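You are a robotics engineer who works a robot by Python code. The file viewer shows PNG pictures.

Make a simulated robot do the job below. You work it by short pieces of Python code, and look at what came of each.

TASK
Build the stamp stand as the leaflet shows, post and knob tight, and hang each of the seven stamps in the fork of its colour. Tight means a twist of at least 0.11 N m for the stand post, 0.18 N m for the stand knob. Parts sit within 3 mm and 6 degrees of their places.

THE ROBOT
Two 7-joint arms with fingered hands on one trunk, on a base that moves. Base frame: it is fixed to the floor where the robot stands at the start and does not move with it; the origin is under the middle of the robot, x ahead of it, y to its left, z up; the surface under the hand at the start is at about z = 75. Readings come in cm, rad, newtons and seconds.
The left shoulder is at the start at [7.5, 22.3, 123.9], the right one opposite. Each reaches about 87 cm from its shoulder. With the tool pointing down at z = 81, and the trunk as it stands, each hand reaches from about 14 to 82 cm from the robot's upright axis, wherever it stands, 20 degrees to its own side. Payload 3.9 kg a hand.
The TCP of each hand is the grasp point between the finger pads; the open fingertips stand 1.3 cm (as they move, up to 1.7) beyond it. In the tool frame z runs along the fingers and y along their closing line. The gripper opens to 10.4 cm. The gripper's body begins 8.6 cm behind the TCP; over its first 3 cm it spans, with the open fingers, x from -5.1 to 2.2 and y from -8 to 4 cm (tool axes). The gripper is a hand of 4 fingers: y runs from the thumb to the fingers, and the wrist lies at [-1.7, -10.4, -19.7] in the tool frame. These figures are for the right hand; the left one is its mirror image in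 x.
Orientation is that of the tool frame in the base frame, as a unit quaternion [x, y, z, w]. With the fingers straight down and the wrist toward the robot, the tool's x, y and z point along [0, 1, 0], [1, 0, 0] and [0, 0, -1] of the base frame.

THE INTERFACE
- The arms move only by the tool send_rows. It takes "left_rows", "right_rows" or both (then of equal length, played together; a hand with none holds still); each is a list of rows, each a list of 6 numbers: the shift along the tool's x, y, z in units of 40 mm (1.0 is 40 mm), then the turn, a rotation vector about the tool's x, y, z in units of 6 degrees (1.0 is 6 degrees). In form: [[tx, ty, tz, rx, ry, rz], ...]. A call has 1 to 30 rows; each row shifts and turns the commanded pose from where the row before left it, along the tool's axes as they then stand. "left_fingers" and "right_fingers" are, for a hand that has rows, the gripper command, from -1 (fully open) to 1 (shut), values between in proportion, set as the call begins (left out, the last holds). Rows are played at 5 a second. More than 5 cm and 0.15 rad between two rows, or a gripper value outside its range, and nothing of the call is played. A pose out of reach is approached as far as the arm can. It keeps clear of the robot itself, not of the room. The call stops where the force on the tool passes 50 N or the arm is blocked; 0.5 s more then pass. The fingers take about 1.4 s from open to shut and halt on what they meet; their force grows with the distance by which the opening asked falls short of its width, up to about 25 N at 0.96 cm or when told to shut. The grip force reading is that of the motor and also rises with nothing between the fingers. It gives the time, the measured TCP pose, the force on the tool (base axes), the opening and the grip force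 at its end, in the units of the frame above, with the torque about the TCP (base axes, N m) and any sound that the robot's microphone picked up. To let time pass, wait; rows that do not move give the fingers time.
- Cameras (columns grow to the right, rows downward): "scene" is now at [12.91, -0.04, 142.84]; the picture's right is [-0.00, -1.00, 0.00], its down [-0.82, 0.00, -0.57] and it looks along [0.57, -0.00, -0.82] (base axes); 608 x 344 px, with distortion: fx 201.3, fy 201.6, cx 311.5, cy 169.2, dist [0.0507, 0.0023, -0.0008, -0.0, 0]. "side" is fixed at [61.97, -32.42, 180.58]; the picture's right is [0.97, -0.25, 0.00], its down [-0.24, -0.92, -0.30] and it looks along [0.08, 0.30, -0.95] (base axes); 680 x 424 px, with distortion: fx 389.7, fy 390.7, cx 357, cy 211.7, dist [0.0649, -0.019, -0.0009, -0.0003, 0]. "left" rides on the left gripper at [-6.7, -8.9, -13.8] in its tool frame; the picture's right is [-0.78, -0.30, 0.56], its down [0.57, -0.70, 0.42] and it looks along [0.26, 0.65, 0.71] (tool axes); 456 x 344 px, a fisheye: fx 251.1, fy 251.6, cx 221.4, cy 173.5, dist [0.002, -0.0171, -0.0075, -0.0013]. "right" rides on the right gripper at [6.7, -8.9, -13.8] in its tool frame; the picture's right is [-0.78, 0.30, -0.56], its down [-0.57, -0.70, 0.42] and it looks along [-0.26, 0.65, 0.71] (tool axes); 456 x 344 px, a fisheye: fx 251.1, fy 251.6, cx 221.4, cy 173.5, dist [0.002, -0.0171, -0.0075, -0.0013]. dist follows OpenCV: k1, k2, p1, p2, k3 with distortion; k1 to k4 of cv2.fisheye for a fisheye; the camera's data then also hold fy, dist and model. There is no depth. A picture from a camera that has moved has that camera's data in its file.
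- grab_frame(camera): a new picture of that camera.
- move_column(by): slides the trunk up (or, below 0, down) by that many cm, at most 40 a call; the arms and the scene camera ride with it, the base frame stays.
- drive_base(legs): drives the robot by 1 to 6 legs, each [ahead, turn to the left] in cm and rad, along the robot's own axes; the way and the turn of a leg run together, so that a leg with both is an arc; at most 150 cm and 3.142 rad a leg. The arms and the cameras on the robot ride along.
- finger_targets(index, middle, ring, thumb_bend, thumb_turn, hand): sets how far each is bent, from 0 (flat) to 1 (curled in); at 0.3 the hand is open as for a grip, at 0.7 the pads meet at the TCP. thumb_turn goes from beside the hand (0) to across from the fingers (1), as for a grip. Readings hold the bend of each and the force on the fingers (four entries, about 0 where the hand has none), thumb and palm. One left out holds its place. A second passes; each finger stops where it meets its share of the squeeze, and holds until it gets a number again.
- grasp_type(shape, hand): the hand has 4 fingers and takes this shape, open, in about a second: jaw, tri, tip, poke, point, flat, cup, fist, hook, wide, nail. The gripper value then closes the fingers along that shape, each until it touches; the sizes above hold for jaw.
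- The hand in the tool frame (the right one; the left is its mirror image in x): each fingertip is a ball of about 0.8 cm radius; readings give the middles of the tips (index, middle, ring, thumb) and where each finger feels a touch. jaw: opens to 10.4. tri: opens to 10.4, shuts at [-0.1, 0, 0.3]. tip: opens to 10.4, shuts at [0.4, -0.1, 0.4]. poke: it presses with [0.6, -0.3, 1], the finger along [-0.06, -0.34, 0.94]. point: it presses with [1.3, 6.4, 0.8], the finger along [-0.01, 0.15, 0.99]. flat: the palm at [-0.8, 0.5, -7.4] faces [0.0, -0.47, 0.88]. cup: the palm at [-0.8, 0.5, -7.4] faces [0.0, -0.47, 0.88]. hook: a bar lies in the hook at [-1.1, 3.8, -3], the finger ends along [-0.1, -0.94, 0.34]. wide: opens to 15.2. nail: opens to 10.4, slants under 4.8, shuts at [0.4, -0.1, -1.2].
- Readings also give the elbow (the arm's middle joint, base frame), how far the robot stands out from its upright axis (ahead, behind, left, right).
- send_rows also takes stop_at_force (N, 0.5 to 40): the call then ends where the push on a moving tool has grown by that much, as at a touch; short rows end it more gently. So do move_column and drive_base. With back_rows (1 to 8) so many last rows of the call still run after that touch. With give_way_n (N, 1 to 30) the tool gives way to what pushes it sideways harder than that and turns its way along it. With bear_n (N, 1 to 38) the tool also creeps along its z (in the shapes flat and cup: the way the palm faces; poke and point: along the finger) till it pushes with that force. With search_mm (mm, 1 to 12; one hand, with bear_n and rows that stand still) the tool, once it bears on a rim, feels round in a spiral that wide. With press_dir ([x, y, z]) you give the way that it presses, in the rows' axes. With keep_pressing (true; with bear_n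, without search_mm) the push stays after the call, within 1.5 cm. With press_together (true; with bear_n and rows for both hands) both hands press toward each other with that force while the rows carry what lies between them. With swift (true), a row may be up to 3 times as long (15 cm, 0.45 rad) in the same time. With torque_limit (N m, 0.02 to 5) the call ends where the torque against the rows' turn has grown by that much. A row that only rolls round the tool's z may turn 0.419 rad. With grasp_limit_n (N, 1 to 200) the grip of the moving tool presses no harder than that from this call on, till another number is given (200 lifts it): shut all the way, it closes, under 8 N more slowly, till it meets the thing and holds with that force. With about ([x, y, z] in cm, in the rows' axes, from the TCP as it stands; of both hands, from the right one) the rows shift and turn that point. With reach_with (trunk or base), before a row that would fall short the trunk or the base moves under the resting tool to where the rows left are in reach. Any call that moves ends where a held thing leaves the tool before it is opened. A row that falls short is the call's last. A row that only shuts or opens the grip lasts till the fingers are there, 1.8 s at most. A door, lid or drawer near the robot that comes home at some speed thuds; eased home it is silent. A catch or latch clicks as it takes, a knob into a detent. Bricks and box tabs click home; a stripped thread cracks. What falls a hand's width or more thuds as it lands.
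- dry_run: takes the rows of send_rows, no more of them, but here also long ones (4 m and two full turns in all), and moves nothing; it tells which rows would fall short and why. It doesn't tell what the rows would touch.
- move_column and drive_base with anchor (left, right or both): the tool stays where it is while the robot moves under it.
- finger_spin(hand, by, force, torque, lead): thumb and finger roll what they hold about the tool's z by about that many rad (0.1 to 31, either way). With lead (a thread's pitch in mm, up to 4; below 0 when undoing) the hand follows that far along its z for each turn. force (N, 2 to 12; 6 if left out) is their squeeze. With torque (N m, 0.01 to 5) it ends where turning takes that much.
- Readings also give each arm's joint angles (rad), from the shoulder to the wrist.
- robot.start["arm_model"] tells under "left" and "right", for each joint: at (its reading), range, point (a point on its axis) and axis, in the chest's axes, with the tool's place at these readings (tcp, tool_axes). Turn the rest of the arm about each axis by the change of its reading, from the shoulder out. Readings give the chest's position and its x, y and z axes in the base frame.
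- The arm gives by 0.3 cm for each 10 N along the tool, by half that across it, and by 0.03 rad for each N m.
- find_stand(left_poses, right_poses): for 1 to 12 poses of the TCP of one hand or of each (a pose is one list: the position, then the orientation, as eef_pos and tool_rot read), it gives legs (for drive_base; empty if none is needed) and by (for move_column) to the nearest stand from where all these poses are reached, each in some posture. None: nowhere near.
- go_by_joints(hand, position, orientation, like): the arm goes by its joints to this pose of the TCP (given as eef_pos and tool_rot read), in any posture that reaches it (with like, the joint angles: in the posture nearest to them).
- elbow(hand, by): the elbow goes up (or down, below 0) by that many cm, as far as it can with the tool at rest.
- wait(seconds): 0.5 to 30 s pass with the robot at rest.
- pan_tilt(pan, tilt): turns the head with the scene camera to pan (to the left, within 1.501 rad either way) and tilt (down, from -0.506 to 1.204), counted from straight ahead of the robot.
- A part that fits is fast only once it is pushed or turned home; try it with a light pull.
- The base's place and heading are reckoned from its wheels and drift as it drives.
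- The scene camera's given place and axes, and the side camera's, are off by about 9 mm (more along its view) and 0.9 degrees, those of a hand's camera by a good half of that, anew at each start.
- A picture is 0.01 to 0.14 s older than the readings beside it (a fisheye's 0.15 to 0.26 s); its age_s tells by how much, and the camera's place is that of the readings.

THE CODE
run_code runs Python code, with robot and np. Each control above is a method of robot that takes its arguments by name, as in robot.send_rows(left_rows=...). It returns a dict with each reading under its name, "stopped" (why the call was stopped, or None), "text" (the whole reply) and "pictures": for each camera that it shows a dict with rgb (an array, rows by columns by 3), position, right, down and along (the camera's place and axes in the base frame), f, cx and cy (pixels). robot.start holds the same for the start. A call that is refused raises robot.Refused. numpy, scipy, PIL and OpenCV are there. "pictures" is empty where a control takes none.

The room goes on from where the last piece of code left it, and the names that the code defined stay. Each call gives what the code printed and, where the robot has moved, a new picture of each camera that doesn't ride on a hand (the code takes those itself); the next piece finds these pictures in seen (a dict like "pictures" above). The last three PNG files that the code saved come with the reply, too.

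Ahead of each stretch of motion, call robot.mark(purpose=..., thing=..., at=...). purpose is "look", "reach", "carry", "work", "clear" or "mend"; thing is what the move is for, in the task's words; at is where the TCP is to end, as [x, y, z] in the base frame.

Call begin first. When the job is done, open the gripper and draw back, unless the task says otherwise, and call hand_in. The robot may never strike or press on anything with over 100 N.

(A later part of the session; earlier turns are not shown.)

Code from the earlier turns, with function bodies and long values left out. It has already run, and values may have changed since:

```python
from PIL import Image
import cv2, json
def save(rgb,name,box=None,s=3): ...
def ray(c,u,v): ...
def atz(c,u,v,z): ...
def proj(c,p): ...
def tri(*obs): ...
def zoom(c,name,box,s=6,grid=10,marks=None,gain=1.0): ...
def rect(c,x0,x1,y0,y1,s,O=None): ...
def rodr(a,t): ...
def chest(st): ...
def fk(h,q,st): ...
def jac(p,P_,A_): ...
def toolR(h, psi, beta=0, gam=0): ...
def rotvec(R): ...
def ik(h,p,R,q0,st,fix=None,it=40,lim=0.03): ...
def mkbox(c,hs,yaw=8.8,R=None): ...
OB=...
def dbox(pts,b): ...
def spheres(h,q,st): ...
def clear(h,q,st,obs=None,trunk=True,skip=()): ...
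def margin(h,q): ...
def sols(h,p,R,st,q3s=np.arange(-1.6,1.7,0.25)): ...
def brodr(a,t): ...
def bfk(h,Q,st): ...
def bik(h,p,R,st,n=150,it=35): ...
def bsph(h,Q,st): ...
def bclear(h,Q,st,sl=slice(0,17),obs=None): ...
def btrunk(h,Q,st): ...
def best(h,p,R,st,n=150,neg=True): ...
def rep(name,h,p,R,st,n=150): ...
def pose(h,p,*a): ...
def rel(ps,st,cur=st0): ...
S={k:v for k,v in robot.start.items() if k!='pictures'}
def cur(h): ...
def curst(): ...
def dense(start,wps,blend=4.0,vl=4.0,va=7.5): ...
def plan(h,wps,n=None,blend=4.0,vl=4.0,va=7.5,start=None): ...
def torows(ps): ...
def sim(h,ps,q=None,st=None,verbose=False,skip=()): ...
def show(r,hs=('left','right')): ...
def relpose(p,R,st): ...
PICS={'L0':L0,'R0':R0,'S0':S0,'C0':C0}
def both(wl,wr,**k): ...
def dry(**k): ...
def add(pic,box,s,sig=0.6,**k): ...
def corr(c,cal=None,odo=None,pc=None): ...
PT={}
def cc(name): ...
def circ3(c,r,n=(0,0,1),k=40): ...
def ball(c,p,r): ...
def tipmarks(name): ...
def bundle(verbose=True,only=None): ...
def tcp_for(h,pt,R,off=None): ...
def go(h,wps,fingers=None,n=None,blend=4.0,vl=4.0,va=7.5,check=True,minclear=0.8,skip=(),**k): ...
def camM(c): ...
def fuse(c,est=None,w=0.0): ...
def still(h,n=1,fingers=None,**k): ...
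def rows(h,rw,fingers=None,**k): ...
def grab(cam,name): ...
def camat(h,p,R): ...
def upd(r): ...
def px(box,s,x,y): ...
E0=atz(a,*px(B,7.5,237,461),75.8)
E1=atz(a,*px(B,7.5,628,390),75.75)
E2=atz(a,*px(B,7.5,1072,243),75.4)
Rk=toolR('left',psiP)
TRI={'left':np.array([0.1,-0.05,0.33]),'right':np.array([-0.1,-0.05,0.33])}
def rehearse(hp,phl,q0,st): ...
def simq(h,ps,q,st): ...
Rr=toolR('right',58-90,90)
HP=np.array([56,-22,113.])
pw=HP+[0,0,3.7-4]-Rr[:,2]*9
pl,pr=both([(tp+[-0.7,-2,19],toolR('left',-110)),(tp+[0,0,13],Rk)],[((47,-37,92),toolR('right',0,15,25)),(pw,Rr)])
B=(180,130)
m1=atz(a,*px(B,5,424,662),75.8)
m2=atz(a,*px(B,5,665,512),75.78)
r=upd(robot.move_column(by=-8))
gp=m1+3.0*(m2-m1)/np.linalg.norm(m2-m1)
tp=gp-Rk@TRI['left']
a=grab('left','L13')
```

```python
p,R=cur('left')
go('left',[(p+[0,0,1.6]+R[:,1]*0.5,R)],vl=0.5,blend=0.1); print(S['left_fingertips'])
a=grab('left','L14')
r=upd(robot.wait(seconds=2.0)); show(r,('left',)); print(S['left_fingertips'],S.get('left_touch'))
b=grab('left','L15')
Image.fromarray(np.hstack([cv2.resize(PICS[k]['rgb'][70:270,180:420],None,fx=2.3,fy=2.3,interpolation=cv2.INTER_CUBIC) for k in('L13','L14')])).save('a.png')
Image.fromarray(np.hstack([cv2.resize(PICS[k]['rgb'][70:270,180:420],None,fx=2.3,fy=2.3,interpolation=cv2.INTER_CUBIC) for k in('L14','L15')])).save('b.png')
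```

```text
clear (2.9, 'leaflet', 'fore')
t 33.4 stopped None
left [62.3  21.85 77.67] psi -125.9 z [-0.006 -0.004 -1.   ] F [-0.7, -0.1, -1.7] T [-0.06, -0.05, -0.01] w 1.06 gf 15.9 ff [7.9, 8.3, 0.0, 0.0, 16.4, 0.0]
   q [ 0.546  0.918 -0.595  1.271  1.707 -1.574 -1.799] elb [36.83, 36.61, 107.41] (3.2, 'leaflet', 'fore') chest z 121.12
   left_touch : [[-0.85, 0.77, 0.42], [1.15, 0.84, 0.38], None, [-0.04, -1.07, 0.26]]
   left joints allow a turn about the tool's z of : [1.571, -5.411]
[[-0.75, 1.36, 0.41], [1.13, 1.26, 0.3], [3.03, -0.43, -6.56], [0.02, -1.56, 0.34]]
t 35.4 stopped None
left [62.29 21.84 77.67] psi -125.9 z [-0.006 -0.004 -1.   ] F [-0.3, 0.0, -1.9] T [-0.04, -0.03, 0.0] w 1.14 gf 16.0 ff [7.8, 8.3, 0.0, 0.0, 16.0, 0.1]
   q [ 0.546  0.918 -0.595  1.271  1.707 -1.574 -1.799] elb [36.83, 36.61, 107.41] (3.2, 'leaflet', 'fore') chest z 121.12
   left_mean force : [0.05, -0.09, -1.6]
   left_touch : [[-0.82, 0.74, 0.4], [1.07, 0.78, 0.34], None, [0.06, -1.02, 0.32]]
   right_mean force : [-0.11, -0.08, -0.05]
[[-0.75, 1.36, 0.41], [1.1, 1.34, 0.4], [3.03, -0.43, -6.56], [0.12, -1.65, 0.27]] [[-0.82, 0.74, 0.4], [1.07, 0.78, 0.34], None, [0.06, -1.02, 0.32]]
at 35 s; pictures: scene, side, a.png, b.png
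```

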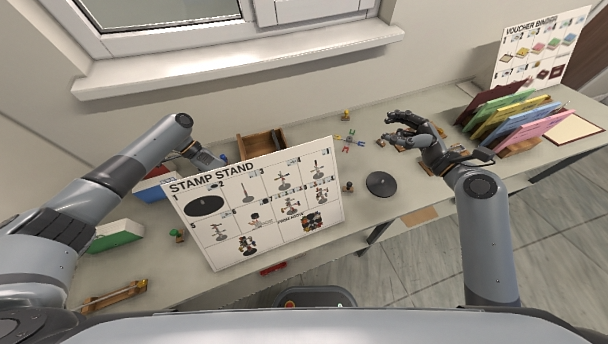

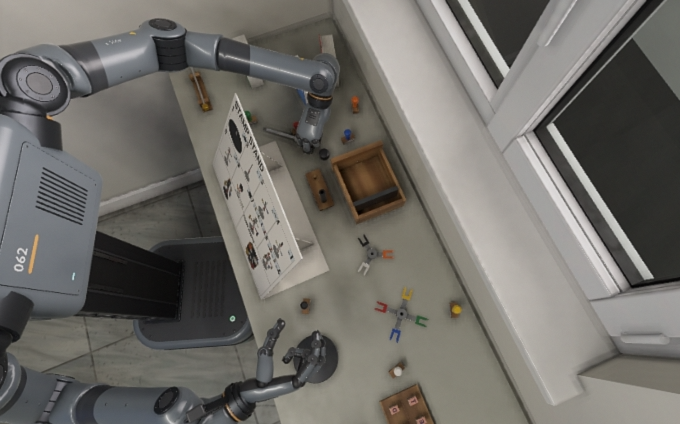

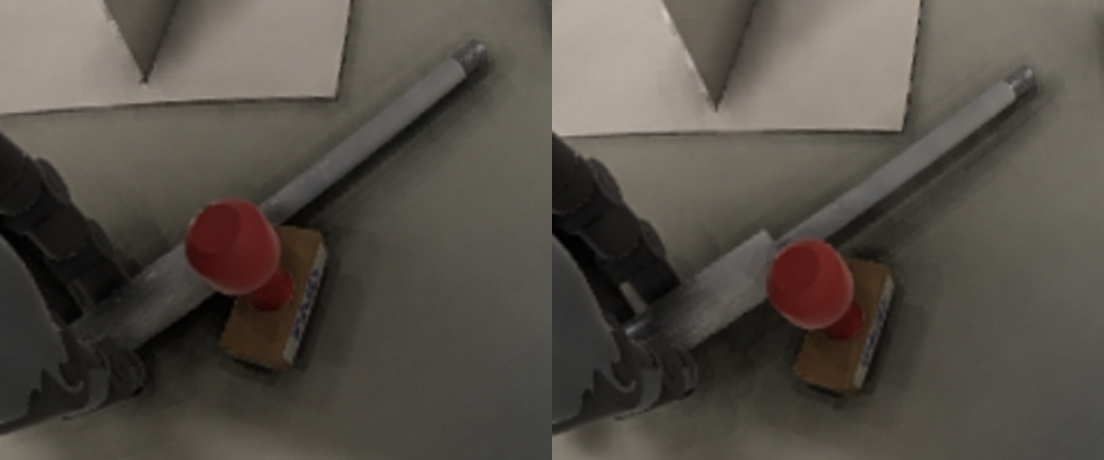

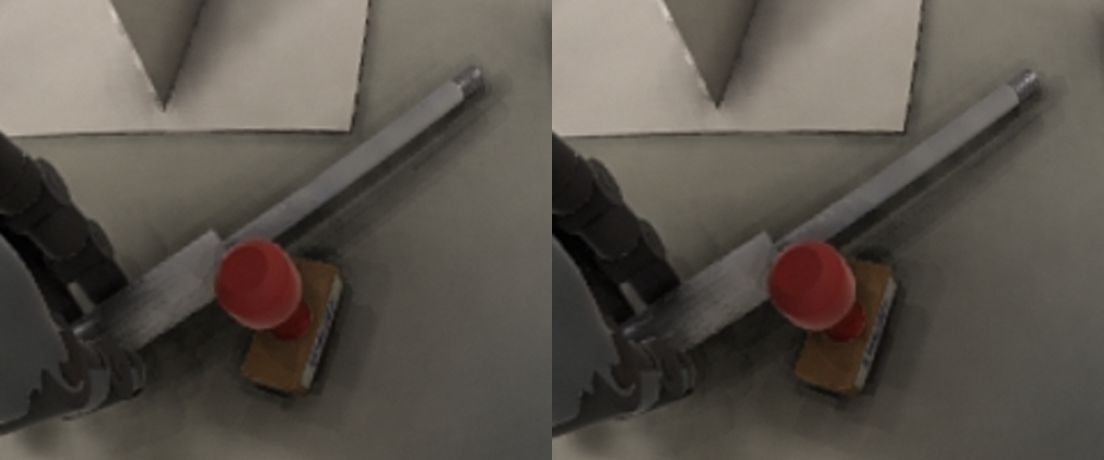

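```python
p,R=cur('left'); st=curst(); st3=(st[0],st[1],st[2],st[3]+12)
Rh=toolR('left',-97+90,90); s0=(p+[0,0,12],R)
w1=[(p+[-1.5,-1,22],R),((60.5,18,107),toolR('left',-120,4)),((60,6,112),toolR('left',-70,25)),((58,-10,114.5),toolR('left',-25,62)),(HP,Rh)]
ps=plan('left',w1,start=s0,vl=3.0,va=6.5,blend=5)
q=sim('left',ps,st=st3)
for p_,R_ in ps[::2]:
    pts=np.array([p_+R_@np.array([-d,0,0.35+0.05*d]) for d in np.linspace(-3,16,12)])
    print(p_.round(0),pts[-1].round(0),min((dbox(pts,b).min().round(1),k) for k,b in OB.items()))
dry(left_rows=torows(plan('left',[(w[0]-np.array([0,0,12]),w[1]) for w in w1],vl=3.0,va=6.5,blend=5)))
```

```text
left sim: rows 30 maxerr 0.01 worst (2.6, 'sill', 'wrist') at 0 end q [ 0.11  0.23 -0.67  1.95  0.48 -0.32  1.36] elb [ 24.  23. 105.] minmargin (0.33, 6)
[62. 22. 90.] [49. 31. 89.] (np.float64(9.4), 'leaflet')
[62. 21. 94.] [49. 31. 93.] (np.float64(6.8), 'leaflet')
[ 61.  20. 100.] [48. 30. 99.] (np.float64(3.1), 'leaflet')
[ 61.  19. 105.] [ 47.  27. 105.] (np.float64(2.5), 'leaflet')
[ 60.  16. 108.] [ 46.  22. 109.] (np.float64(6.3), 'leaflet')
[ 60.  13. 109.] [ 45.  16. 111.] (np.float64(8.3), 'leaflet')
[ 60.  10. 110.] [ 45.  10. 114.] (np.float64(10.1), 'leaflet')
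[ 60.   8. 111.] [ 45.   4. 116.] (np.float64(11.6), 'leaflet')
[ 60.   4. 112.] [ 46.  -1. 119.] (np.float64(12.6), 'leaflet')
[ 59.   1. 113.] [ 48.  -6. 121.] (np.float64(12.9), 'leaflet')
[ 59.  -2. 113.] [ 50. -10. 124.] (np.float64(12.3), 'leaflet')
[ 58.  -6. 114.] [ 52. -14. 126.] (np.float64(11.8), 'leaflet')
[ 58. -10. 114.] [ 54. -17. 128.] (np.float64(11.1), 'leaflet')
[ 57. -14. 114.] [ 55. -20. 129.] (np.float64(10.2), 'leaflet')
[ 57. -19. 113.] [ 56. -22. 129.] (np.float64(9.4), 'leaflet')
[ 56. -22. 113.] [ 56. -23. 129.] (np.float64(10.6), 'leaflet')
['every row is in reach']
at 35 s; pictures: scene, side
```

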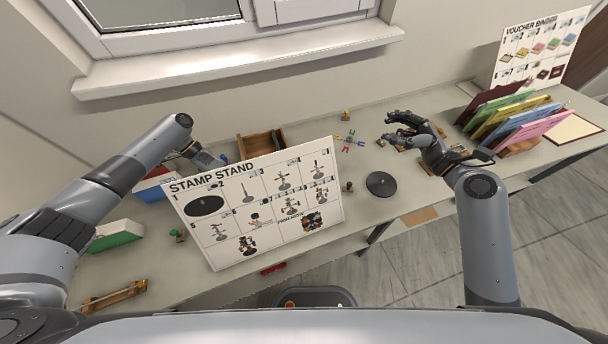

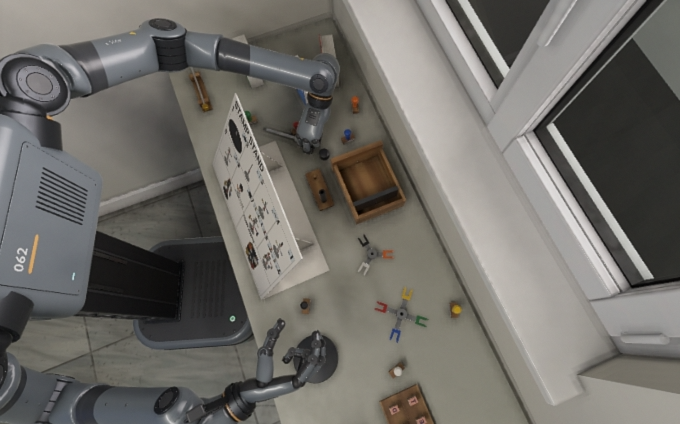

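```python
robot.mark(purpose='mend',thing='stand post',at=HP.tolist())
r=upd(robot.move_column(by=12)); show(r,('left',))
assert r['stopped'] is None
p,R=cur('left')
r=go('left',[((61.6,22,107),R)],vl=2.2)
assert r['stopped'] is None
print(S['left_fingertips'])
a=grab('left','L16')
zoom(a,'a.png',(180,70,420,270),2.3*2,gain=1.0)
```

```text
t 37.4 stopped None
left [62.32 21.96 89.69] psi -125.9 z [-0.006 -0.004 -1.   ] F [-0.1, -0.1, -1.8] T [-0.05, -0.04, 0.0] w 1.14 gf 16.0 ff [7.8, 8.2, 0.0, 0.0, 16.0, 0.0]
   q [ 0.548  0.918 -0.599  1.269  1.709 -1.573 -1.799] elb [36.73, 36.91, 119.12] (2.1, 'sill', 'wrist') chest z 132.9
   left_touch : [[-0.83, 0.83, 0.46], [1.11, 0.78, 0.37], None, [0.13, -1.0, 0.31]]
clear (2.3, 'sill', 'wrist')
t 40.2 stopped None
left [ 61.65  22.03 106.85] psi -125.9 z [-0.006 -0.004 -1.   ] F [-1.0, -0.2, -1.4] T [-0.04, -0.08, 0.02] w 1.14 gf 16.0 ff [7.7, 8.1, 0.0, 0.0, 15.9, 0.1]
   q [ 0.581  1.159 -0.41   1.592  1.927 -1.751 -1.522] elb [35.73, 40.69, 125.32] (7.7, 'wall', 'wrist') chest z 133.14
   left_touch : [[-0.84, 0.79, 0.46], [1.11, 0.77, 0.25], None, [0.14, -1.0, 0.28]]
   left joints allow a turn about the tool's z of : [1.745, -4.014]
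[[-0.75, 1.36, 0.41], [1.1, 1.34, 0.4], [3.03, -0.43, -6.56], [0.12, -1.65, 0.27]]
at 40 s; pictures: scene, side, a.png
```

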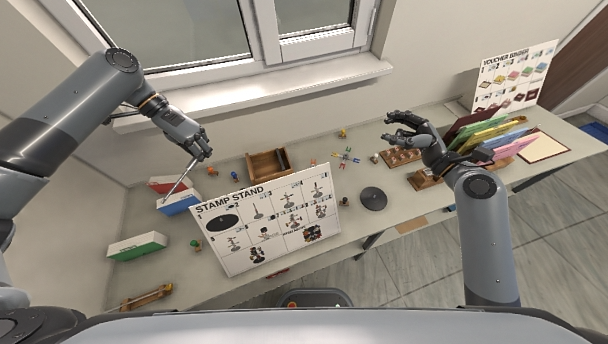

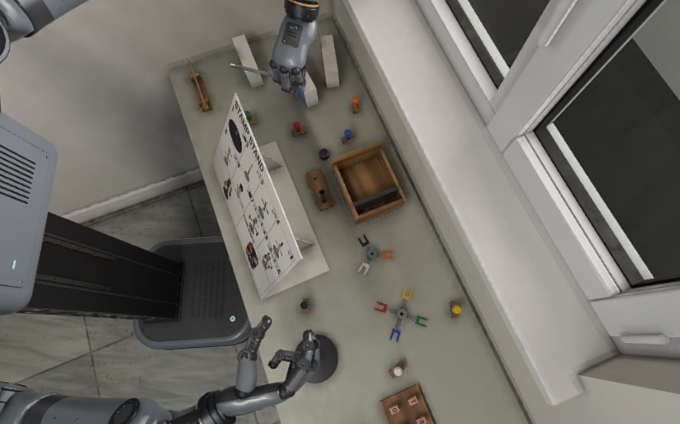

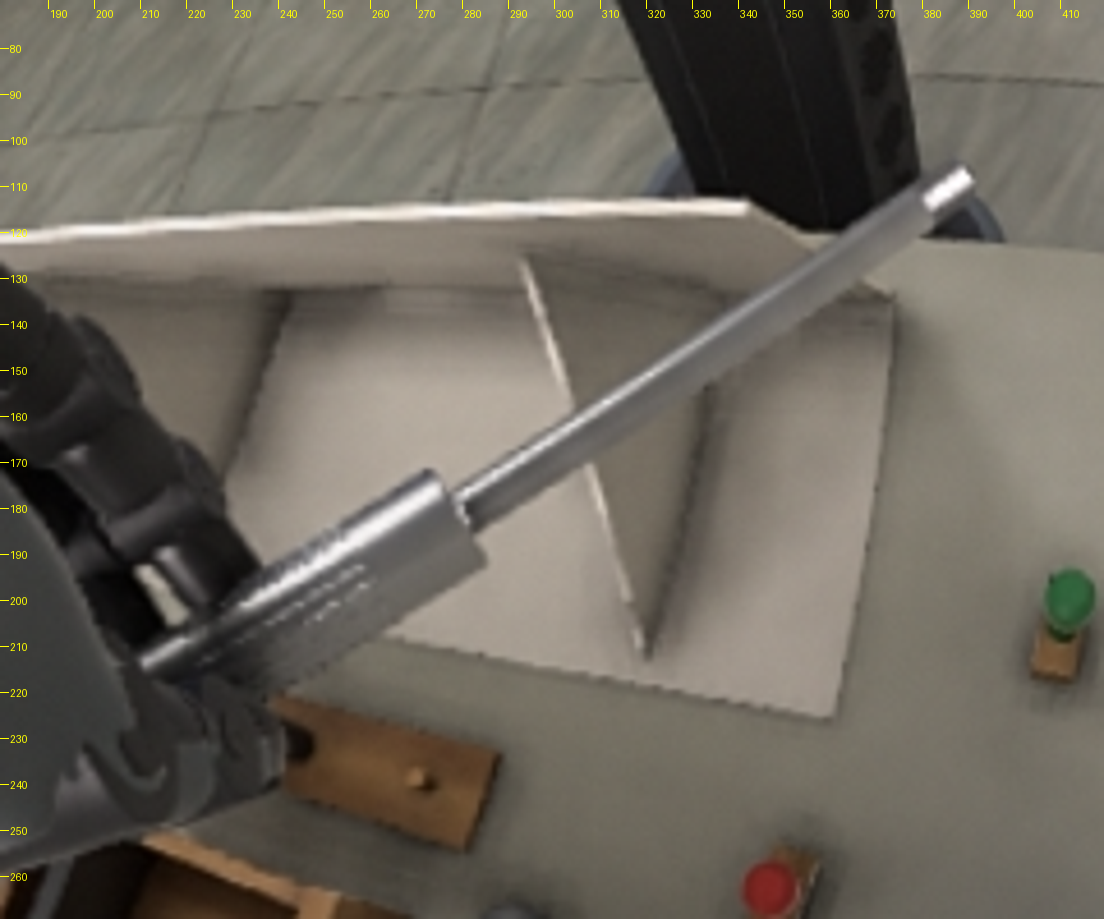

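```python
r=go('left',[((60.5,10,112),toolR('left',-75,25)),((58,-9,114.5),toolR('left',-25,62)),(HP,Rh)],vl=3.0,va=5.8,blend=5)
print(S['left_fingertips'])
a=grab('left','L17'); b=grab('right','R17'); grab('scene','C17'); grab('side','S17')
zoom(a,'a.png',(100,30,456,344),3,grid=20)
zoom(b,'b.png',(60,0,400,344),3,grid=20)
```

```text
clear (4.6, 'leaflet', 'wrist')
t 43.8 stopped stopped in row 16 (left hand): the held thing left the tool; the commanded pose is now the measured one
left [ 59.51   2.98 112.7 ] psi -57.0 z [-0.49  -0.374 -0.788] F [0.1, 0.1, 0.0] T [0.04, 0.0, -0.01] w 0.03 gf 3.5 ff [0.0, 0.0, 0.0, 0.0, 0.1, 0.0]
   q [ 0.562  1.108 -0.436  1.871  1.955 -1.147 -0.014] elb [36.28, 40.22, 124.03] (13.8, 'wall', 'wrist') chest z 133.1
   left joints allow a turn about the tool's z of : [1.571, -3.316]
   heard : thud
   stopped in row 16 (left hand) : the held thing left the tool; the commanded pose is now the measured one
[[-0.76, 0.79, 0.3], [1.16, 0.57, 0.4], [2.99, -0.63, -5.4], [0.04, -0.7, 0.22]]
at 44 s; pictures: scene, side, a.png, b.png
```

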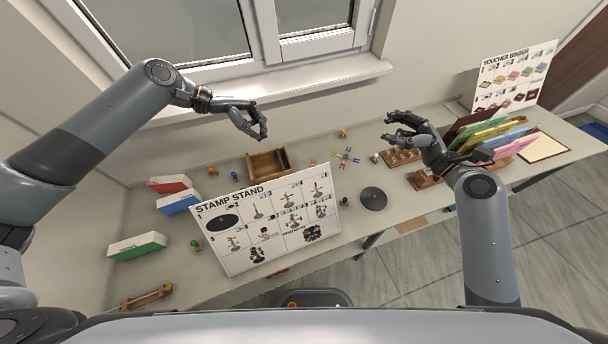

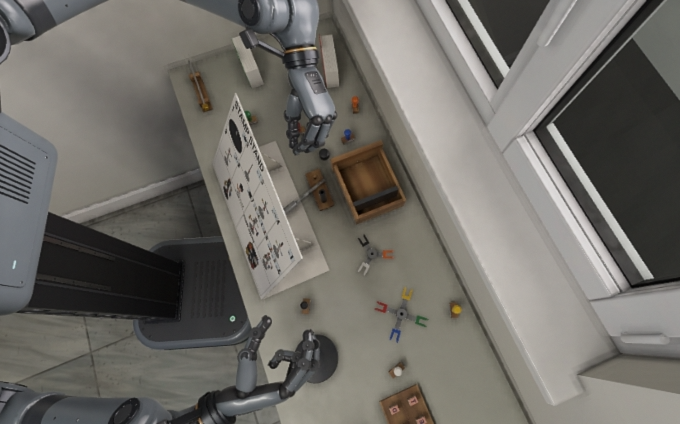

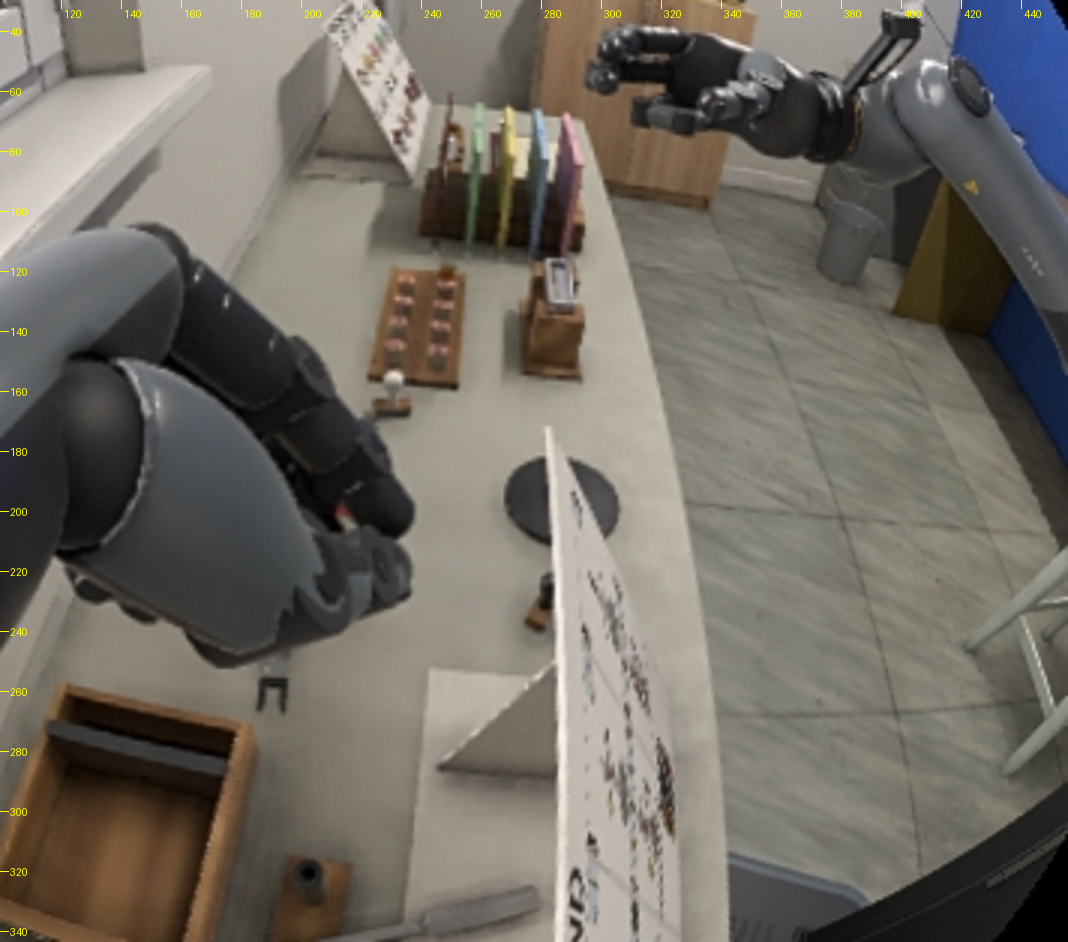

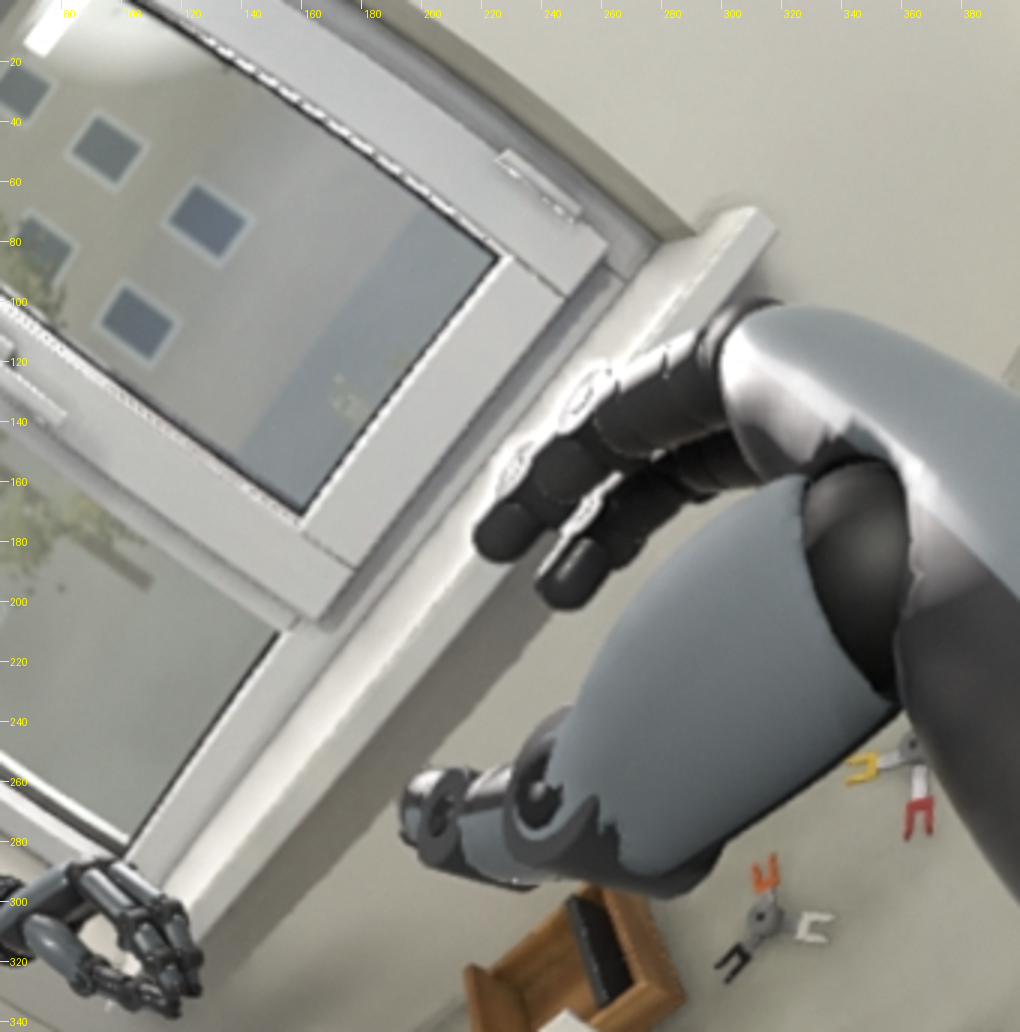

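```python
robot.mark(purpose='mend',thing='stand post',at=[56,6,77])
r=upd(robot.wait(seconds=1.5))
a=grab('left','L18'); s=grab('side','S18'); 
zoom(a,'a.png',(150,240,330,344),6.5,gain=1.3)
zoom(s,'b.png',(235,130,365,280),7.5,gain=1.4)
d=np.abs(s['rgb'].astype(int)-PICS['S4']['rgb'].astype(int)).max(2)
Image.fromarray(np.clip(d*3,0,255).astype(np.uint8)).resize((1360,848)).save('c.png')
```

```text
at 45 s; pictures: scene, side, a.png, b.png, c.png
```

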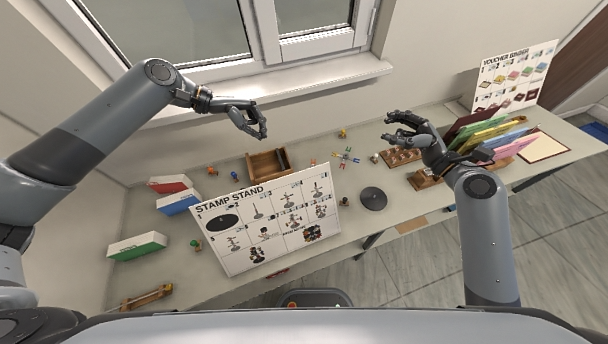

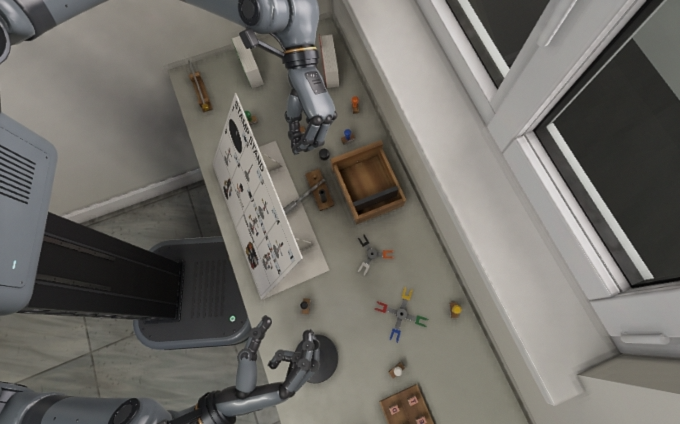

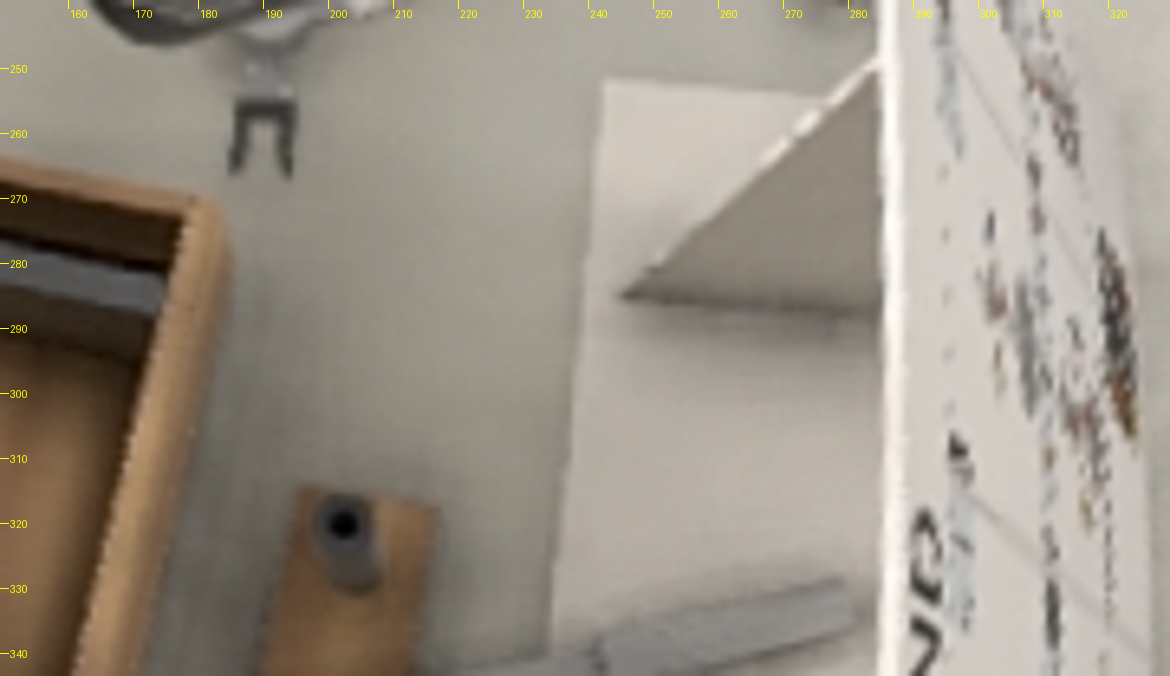

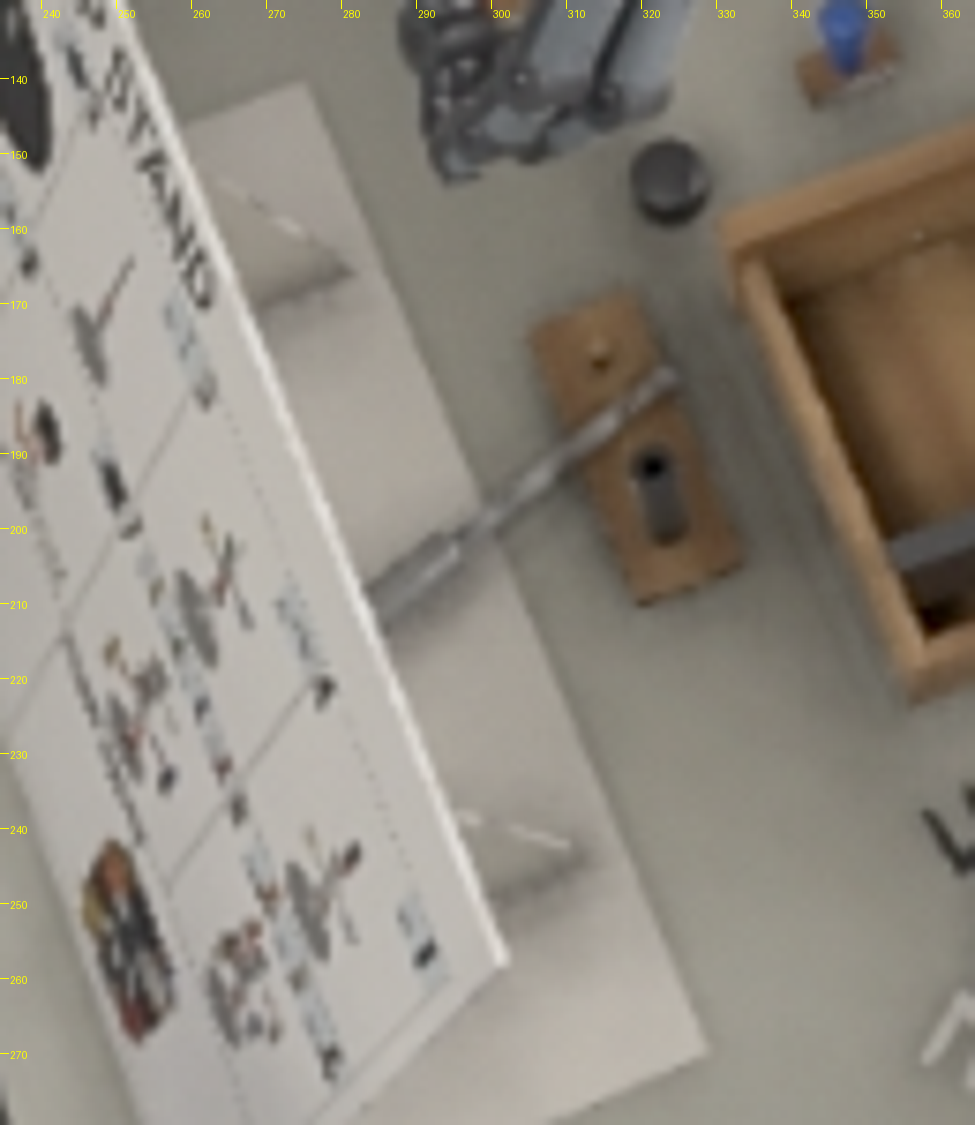

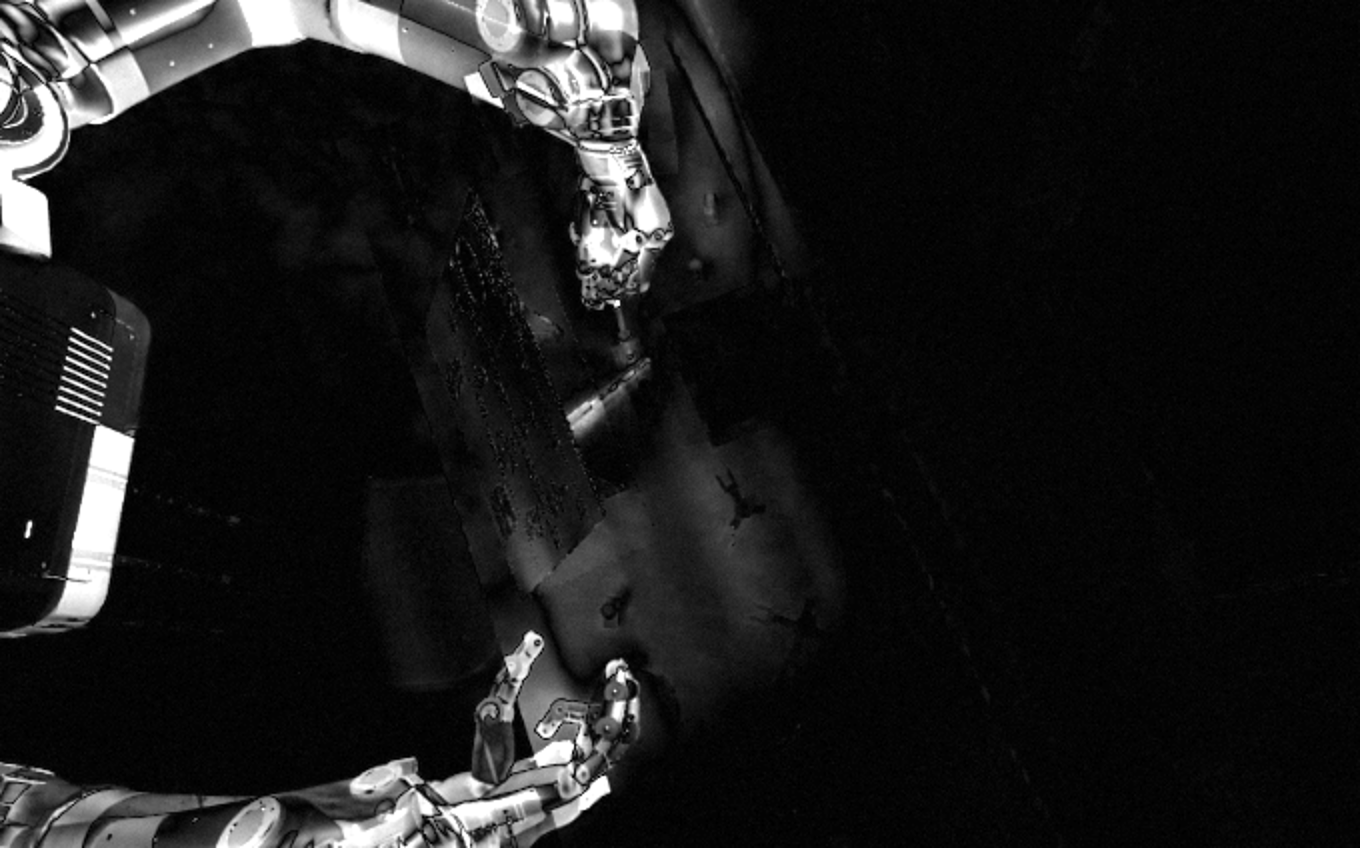

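```python
a=cc('L18'); s=cc('S18')
F0=atz(a,*px((150,240),6.5,848,602),76.2); F1=atz(a,*px((150,240),6.5,603,660),76.2)
G1=atz(s,*px((235,130),7.5,458,546),76.2); G3=atz(s,*px((235,130),7.5,675,374),76.0)
print(F0,F1,G1,G3,np.linalg.norm(F1-F0),np.linalg.norm(G3-F0),np.degrees(np.arctan2(*(G3-F0)[1::-1])))
print('strut tips',atz(cc('L9'),*px((200,100),4.4,800,648),75.3),atz(cc('L9'),*px((200,100),4.4,292,328),75.3),atz(cc('L11'),*px((180,130),5,549,180),75.3))
print('strut top',tri((cc('L9'),*px((200,100),4.4,934,175)),(cc('L16'),*px((180,70),4.6,525,260))))
print('strut root',atz(cc('L9'),*px((200,100),4.4,1005,228),75.3),atz(cc('L9'),*px((200,100),4.4,498,30),75.3))
print('leaf TL',tri((cc('L16'),*px((180,70),4.6,748,205)),(cc('S10'),*px((225,85),7,73,57))))
print('peg',atz(cc('L9'),*px((200,100),4.4,497,706),75.5),tri((cc('L9'),*px((200,100),4.4,487,701)),(cc('L11'),*px((180,130),5,213,378))))
OB.pop('strut',None)
OB['sleeve']=mkbox((61.93,4.44,78.6),(0.8,0.8,3.6)); OB['knob']=mkbox((65.4,18,76),(1.3,1.3,1.1)); OB['red']=mkbox((59.63,27.2,77.7),(1.9,1.1,2.7),3)
for zt in (116,124,132):
  st=(5.76,-0.55,np.radians(-11.4),zt); print(zt)
  rep('A','left',(55.7,12.2,76.4),toolR('left',-108),st,120)
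  rep('B','left',(58.5,12.5,76.4),toolR('left',-135),st,120)
  for tip,psi in (((48,0.8,76.3),-130),((48,0.8,76.3),-150),((45,14.5,76.3),-150),((44.5,1.5,76.3),-150)):
    R=toolR('left',psi); rep('push%s %d'%(tip[:2],psi),'left',np.array(tip)-R@np.array([-1.3,6.3,0.1]),R,st,120)
```

```text
[47.23075493  2.02389822 76.2       ] [54.09735704  5.40735694 76.2       ] [54.13710793  5.49630241 76.2       ] [63.59193167 10.23915198 76.        ] 7.654934182971773 18.30897316788914 26.66208562030155
strut tips [52.4708252  17.70250185 75.3       ] [56.34766644 -7.35815159 75.3       ] [52.39720751 17.42234734 75.3       ]
strut top (array([46.61430908, 16.65017357, 95.22685467]), [0.09, 0.09])
strut root [35.16128692 14.80187875 75.3       ] [ 39.25748461 -10.04851308  75.3       ]
leaf TL (array([ 48.31245086,  25.55479626, 101.6353716 ]), [0.08, 0.08])
peg [61.13641608 11.02662032 75.5       ] (array([61.06972794, 10.94201038, 76.46192995]), [0.12, 0.12])
116
  A [ 1.28  1.31 -1.76  1.83  2.33 -0.72 -1.46] arm [1.7] trunk [21.7] (1.7, 'leaflet', 'fore') (0.53, 5) elb [ 40.  39. 119.]
  B [ 1.32  1.1  -1.74  1.53  2.39 -1.1  -1.88] arm [5.3] trunk [20.6] (2.1, 'sleeve', 'hand') (0.47, 5) elb [ 44.  34. 117.]
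  push(48, 0.8) -130 [ 1.54  1.01 -1.99  1.75  2.52 -0.78 -1.71] arm [2.] trunk [19.5] (2.0, 'leaflet', 'fore') (0.34, 5) elb [ 45.  31. 121.]
  push(48, 0.8) -150 [ 1.49  0.87 -1.88  1.58  2.44 -1.04 -1.89] arm [3.1] trunk [18.7] (1.4, 'sleeve', 'hand') (0.42, 5) elb [ 47.  27. 119.]
  push(45, 14.5) -150 [ 1.6   1.16 -2.15  1.78  2.5  -1.   -2.15] arm [2.7] trunk [20.3] (2.7, 'leaflet', 'fore') (0.36, 5) elb [ 43.  34. 123.]
  push(44.5, 1.5) -150 [ 1.52  0.93 -1.93  1.75  2.42 -0.95 -1.85] arm [0.4] trunk [19.1] (0.4, 'leaflet', 'fore') (0.45, 5) elb [ 46.  29. 120.]
124
  A [ 1.11  1.15 -1.72  1.63  2.33 -0.67 -1.58] arm [2.6] trunk [21.1] (2.6, 'leaflet', 'fore') (0.53, 5) elb [ 42.  37. 122.]
  B [ 1.07  0.95 -1.56  1.33  2.24 -1.11 -1.92] arm [5.3] trunk [19.8] (2.1, 'sleeve', 'hand') (0.63, 5) elb [ 44.  33. 118.]
  push(48, 0.8) -130 [ 1.28  0.9  -1.86  1.57  2.38 -0.77 -1.74] arm [2.1] trunk [19.3] (2.1, 'leaflet', 'fore') (0.48, 5) elb [ 46.  30. 122.]
  push(48, 0.8) -150 [ 1.39  0.68 -1.98  1.35  2.53 -0.97 -2.05] arm [3.8] trunk [17.5] (1.4, 'sleeve', 'hand') (0.34, 5) elb [ 47.  23. 122.]
  push(45, 14.5) -150 [ 1.31  1.05 -1.99  1.6   2.39 -0.97 -2.16] arm [3.] trunk [20.4] (2.9, 'table', 'hand') (0.48, 5) elb [ 44.  33. 124.]
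  push(44.5, 1.5) -150 [ 1.42  0.75 -2.02  1.53  2.49 -0.87 -2.  ] arm [0.9] trunk [18.] (0.9, 'leaflet', 'fore') (0.37, 5) elb [ 47.  25. 123.]
132
  A [ 1.04  0.92 -1.8   1.32  2.53 -0.65 -1.82] arm [4.] trunk [19.5] (2.7, 'sleeve', 'hand') (0.33, 5) elb [ 43.  32. 125.]
  B [ 0.91  0.73 -1.46  0.99  2.15 -1.15 -2.05] arm [5.3] trunk [17.4] (2.1, 'sleeve', 'hand') (0.72, 5) elb [ 43.  29. 120.]
  push(48, 0.8) -130 [ 1.1   0.73 -1.81  1.29  2.37 -0.79 -1.86] arm [2.4] trunk [17.8] (2.4, 'leaflet', 'fore') (0.49, 5) elb [ 45.  27. 123.]
  push(48, 0.8) -150 [ 1.17  0.51 -1.89  1.04  2.44 -1.02 -2.13] arm [3.6] trunk [15.7] (1.4, 'sleeve', 'hand') (0.43, 5) elb [ 46.  21. 123.]
  push(45, 14.5) -150 [ 1.16  0.84 -2.01  1.3   2.46 -0.94 -2.31] arm [3.6] trunk [18.9] (2.9, 'table', 'hand') (0.4, 5) elb [ 45.  30. 126.]
  push(44.5, 1.5) -150 [ 1.23  0.58 -1.99  1.24  2.48 -0.88 -2.11] arm [1.2] trunk [16.5] (1.2, 'leaflet', 'fore') (0.38, 5) elb [ 46.  22. 125.]
at 45 s; pictures: none, as the robot has not moved
```

```python
TLn=np.array([48.31,25.55,101.6]); TRn=PT['leafR'].copy()
ex=(TRn-TLn)/np.linalg.norm(TRn-TLn); ey=np.array([-0.545,-0.085,-0.834]); ey-=ex*(ey@ex); ey/=np.linalg.norm(ey); nrm=np.cross(ex,ey)
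OB['leaflet']=mkbox((TLn+TRn)/2+ey*16,(21.0,16.0,0.3),R=np.stack([ex,ey,nrm],1))
def fin(tip):
    # sloping back edge as a thin box reaching 8 cm into the fin
    tip=np.array(tip); top=tip+np.array([-5.85,-0.9,19.9]); e=(top-tip)/np.linalg.norm(top-tip); n=np.array([-0.153,0.988,0]); w=np.cross(n,e); w*=np.sign(-w[0]); n=np.cross(w,e)
    return mkbox((tip+top)/2+w*3,(3,10.4,0.2),R=np.stack([w,e,n],1))
OB['finL']=fin((52.45,17.55,75.3)); OB['finR']=fin((56.35,-7.4,75.3))
u=(G3-F0); u[2]=0; u/=np.linalg.norm(u); nn_=np.array([-u[1],u[0],0])
FT=np.array([-1.3,6.3,0.1])
P0=F0-1.9*u; P0[2]=76.45; Q1=np.array([50.3,12.8,76.45]); Q0=np.array([52.1,1.9,76.45])
for zt in (128,134):
  st=(5.76,-0.55,np.radians(-11.4),zt)
  for psi,be,ga in [(-150,0,0),(-130,0,0),(-130,15,0),(-115,20,0),(-145,0,12),(-135,12,10),(-120,25,8)]:
    R=toolR('left',psi,be,ga); out=[]
    for tip in (P0,Q0,Q1):
        q=best('left',tip-R@FT,R,st,80)
        out.append(None if q is None else (float(bclear('left',q[None],st)[0].round(1)),clear('left',q,st,trunk=False,skip=('leaflet',))[:2],fk('left',q,st)[2][3].round(0).tolist()))
    print(zt,psi,be,ga,out)
```

```text
128 -150 0 0 [(1.8, (3.1, 'table'), [46.0, 26.0, 121.0]), (5.0, (-0.9, 'sleeve'), [45.0, 24.0, 117.0]), (5.8, (2.3, 'finL'), [44.0, 31.0, 121.0])]
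128 -130 0 0 [(0.6, (0.6, 'finL'), [45.0, 30.0, 124.0]), (5.4, (1.4, 'sleeve'), [45.0, 28.0, 121.0]), (4.2, (1.3, 'finL'), [40.0, 36.0, 120.0])]
128 -130 15 0 [(2.4, (1.8, 'table'), [45.0, 27.0, 120.0]), (3.6, (-0.4, 'sleeve'), [44.0, 23.0, 116.0]), (5.3, (1.8, 'table'), [45.0, 29.0, 121.0])]
128 -115 20 0 [(2.7, (1.3, 'table'), [45.0, 28.0, 121.0]), (3.0, (-0.9, 'sleeve'), [43.0, 27.0, 115.0]), (5.7, (1.3, 'table'), [43.0, 32.0, 119.0])]
128 -145 0 12 [(2.3, (1.2, 'sleeve'), [44.0, 26.0, 117.0]), (1.7, (-1.0, 'sleeve'), [43.0, 18.0, 113.0]), (4.4, (1.9, 'table'), [43.0, 28.0, 116.0])]
128 -135 12 10 [(2.2, (1.0, 'sleeve'), [44.0, 26.0, 117.0]), (1.3, (-1.5, 'sleeve'), [43.0, 17.0, 113.0]), (4.4, (1.4, 'table'), [43.0, 27.0, 116.0])]
128 -120 25 8 [(1.1, (0.4, 'table'), [43.0, 28.0, 115.0]), None, (4.1, (0.4, 'table'), [44.0, 25.0, 115.0])]
134 -150 0 0 [(2.0, (3.0, 'table'), [45.0, 23.0, 123.0]), (4.7, (-0.9, 'sleeve'), [43.0, 17.0, 119.0]), (5.8, (2.3, 'finL'), [44.0, 26.0, 122.0])]
134 -130 0 0 [(0.3, (0.6, 'finL'), [43.0, 29.0, 123.0]), (5.3, (1.4, 'sleeve'), [44.0, 25.0, 121.0]), (6.5, (1.3, 'finL'), [43.0, 30.0, 124.0])]
134 -130 15 0 [(2.6, (1.8, 'table'), [44.0, 22.0, 122.0]), None, (5.3, (1.8, 'table'), [43.0, 24.0, 120.0])]
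134 -115 20 0 [(2.4, (1.3, 'table'), [44.0, 26.0, 121.0]), (2.8, (-0.9, 'sleeve'), [41.0, 18.0, 117.0]), (5.9, (1.3, 'table'), [43.0, 25.0, 121.0])]
134 -145 0 12 [(2.0, (1.2, 'sleeve'), [42.0, 21.0, 118.0]), None, None]
134 -135 12 10 [(1.5, (1.0, 'sleeve'), [42.0, 21.0, 117.0]), None, None]
134 -120 25 8 [(1.9, (0.4, 'table'), [42.0, 18.0, 118.0]), None, None]
at 45 s; pictures: none, as the robot has not moved
```

```python
def overlay(pic,h,q,st):
    c=cc(pic); Sp,N=spheres(h,np.array(q),st); return np.vstack([ball(c,s_[:3],s_[3]) for s_,n_ in zip(Sp,N) if n_!='upper'])
q10=[0.543,1.07,-0.478,1.812,1.752,-1.389,-1.023]; st10=(5.76,-0.57,-0.2,128.85)
zoom(PICS['S10'],'a.png',(130,0,360,170),5,marks=overlay('S10','left',q10,st10),gain=1.3)
zoom(PICS['C8'],'b.png',(60,60,270,200),5.5,marks=overlay('C8','left',q10,st10),gain=1.3)
zoom(PICS['L17'],'c.png',(280,10,456,130),6.5,marks=overlay('L17','right',S['right_joint angles'],curst()),gain=1.3)
```

```text
at 45 s; pictures: a.png, b.png, c.png
```

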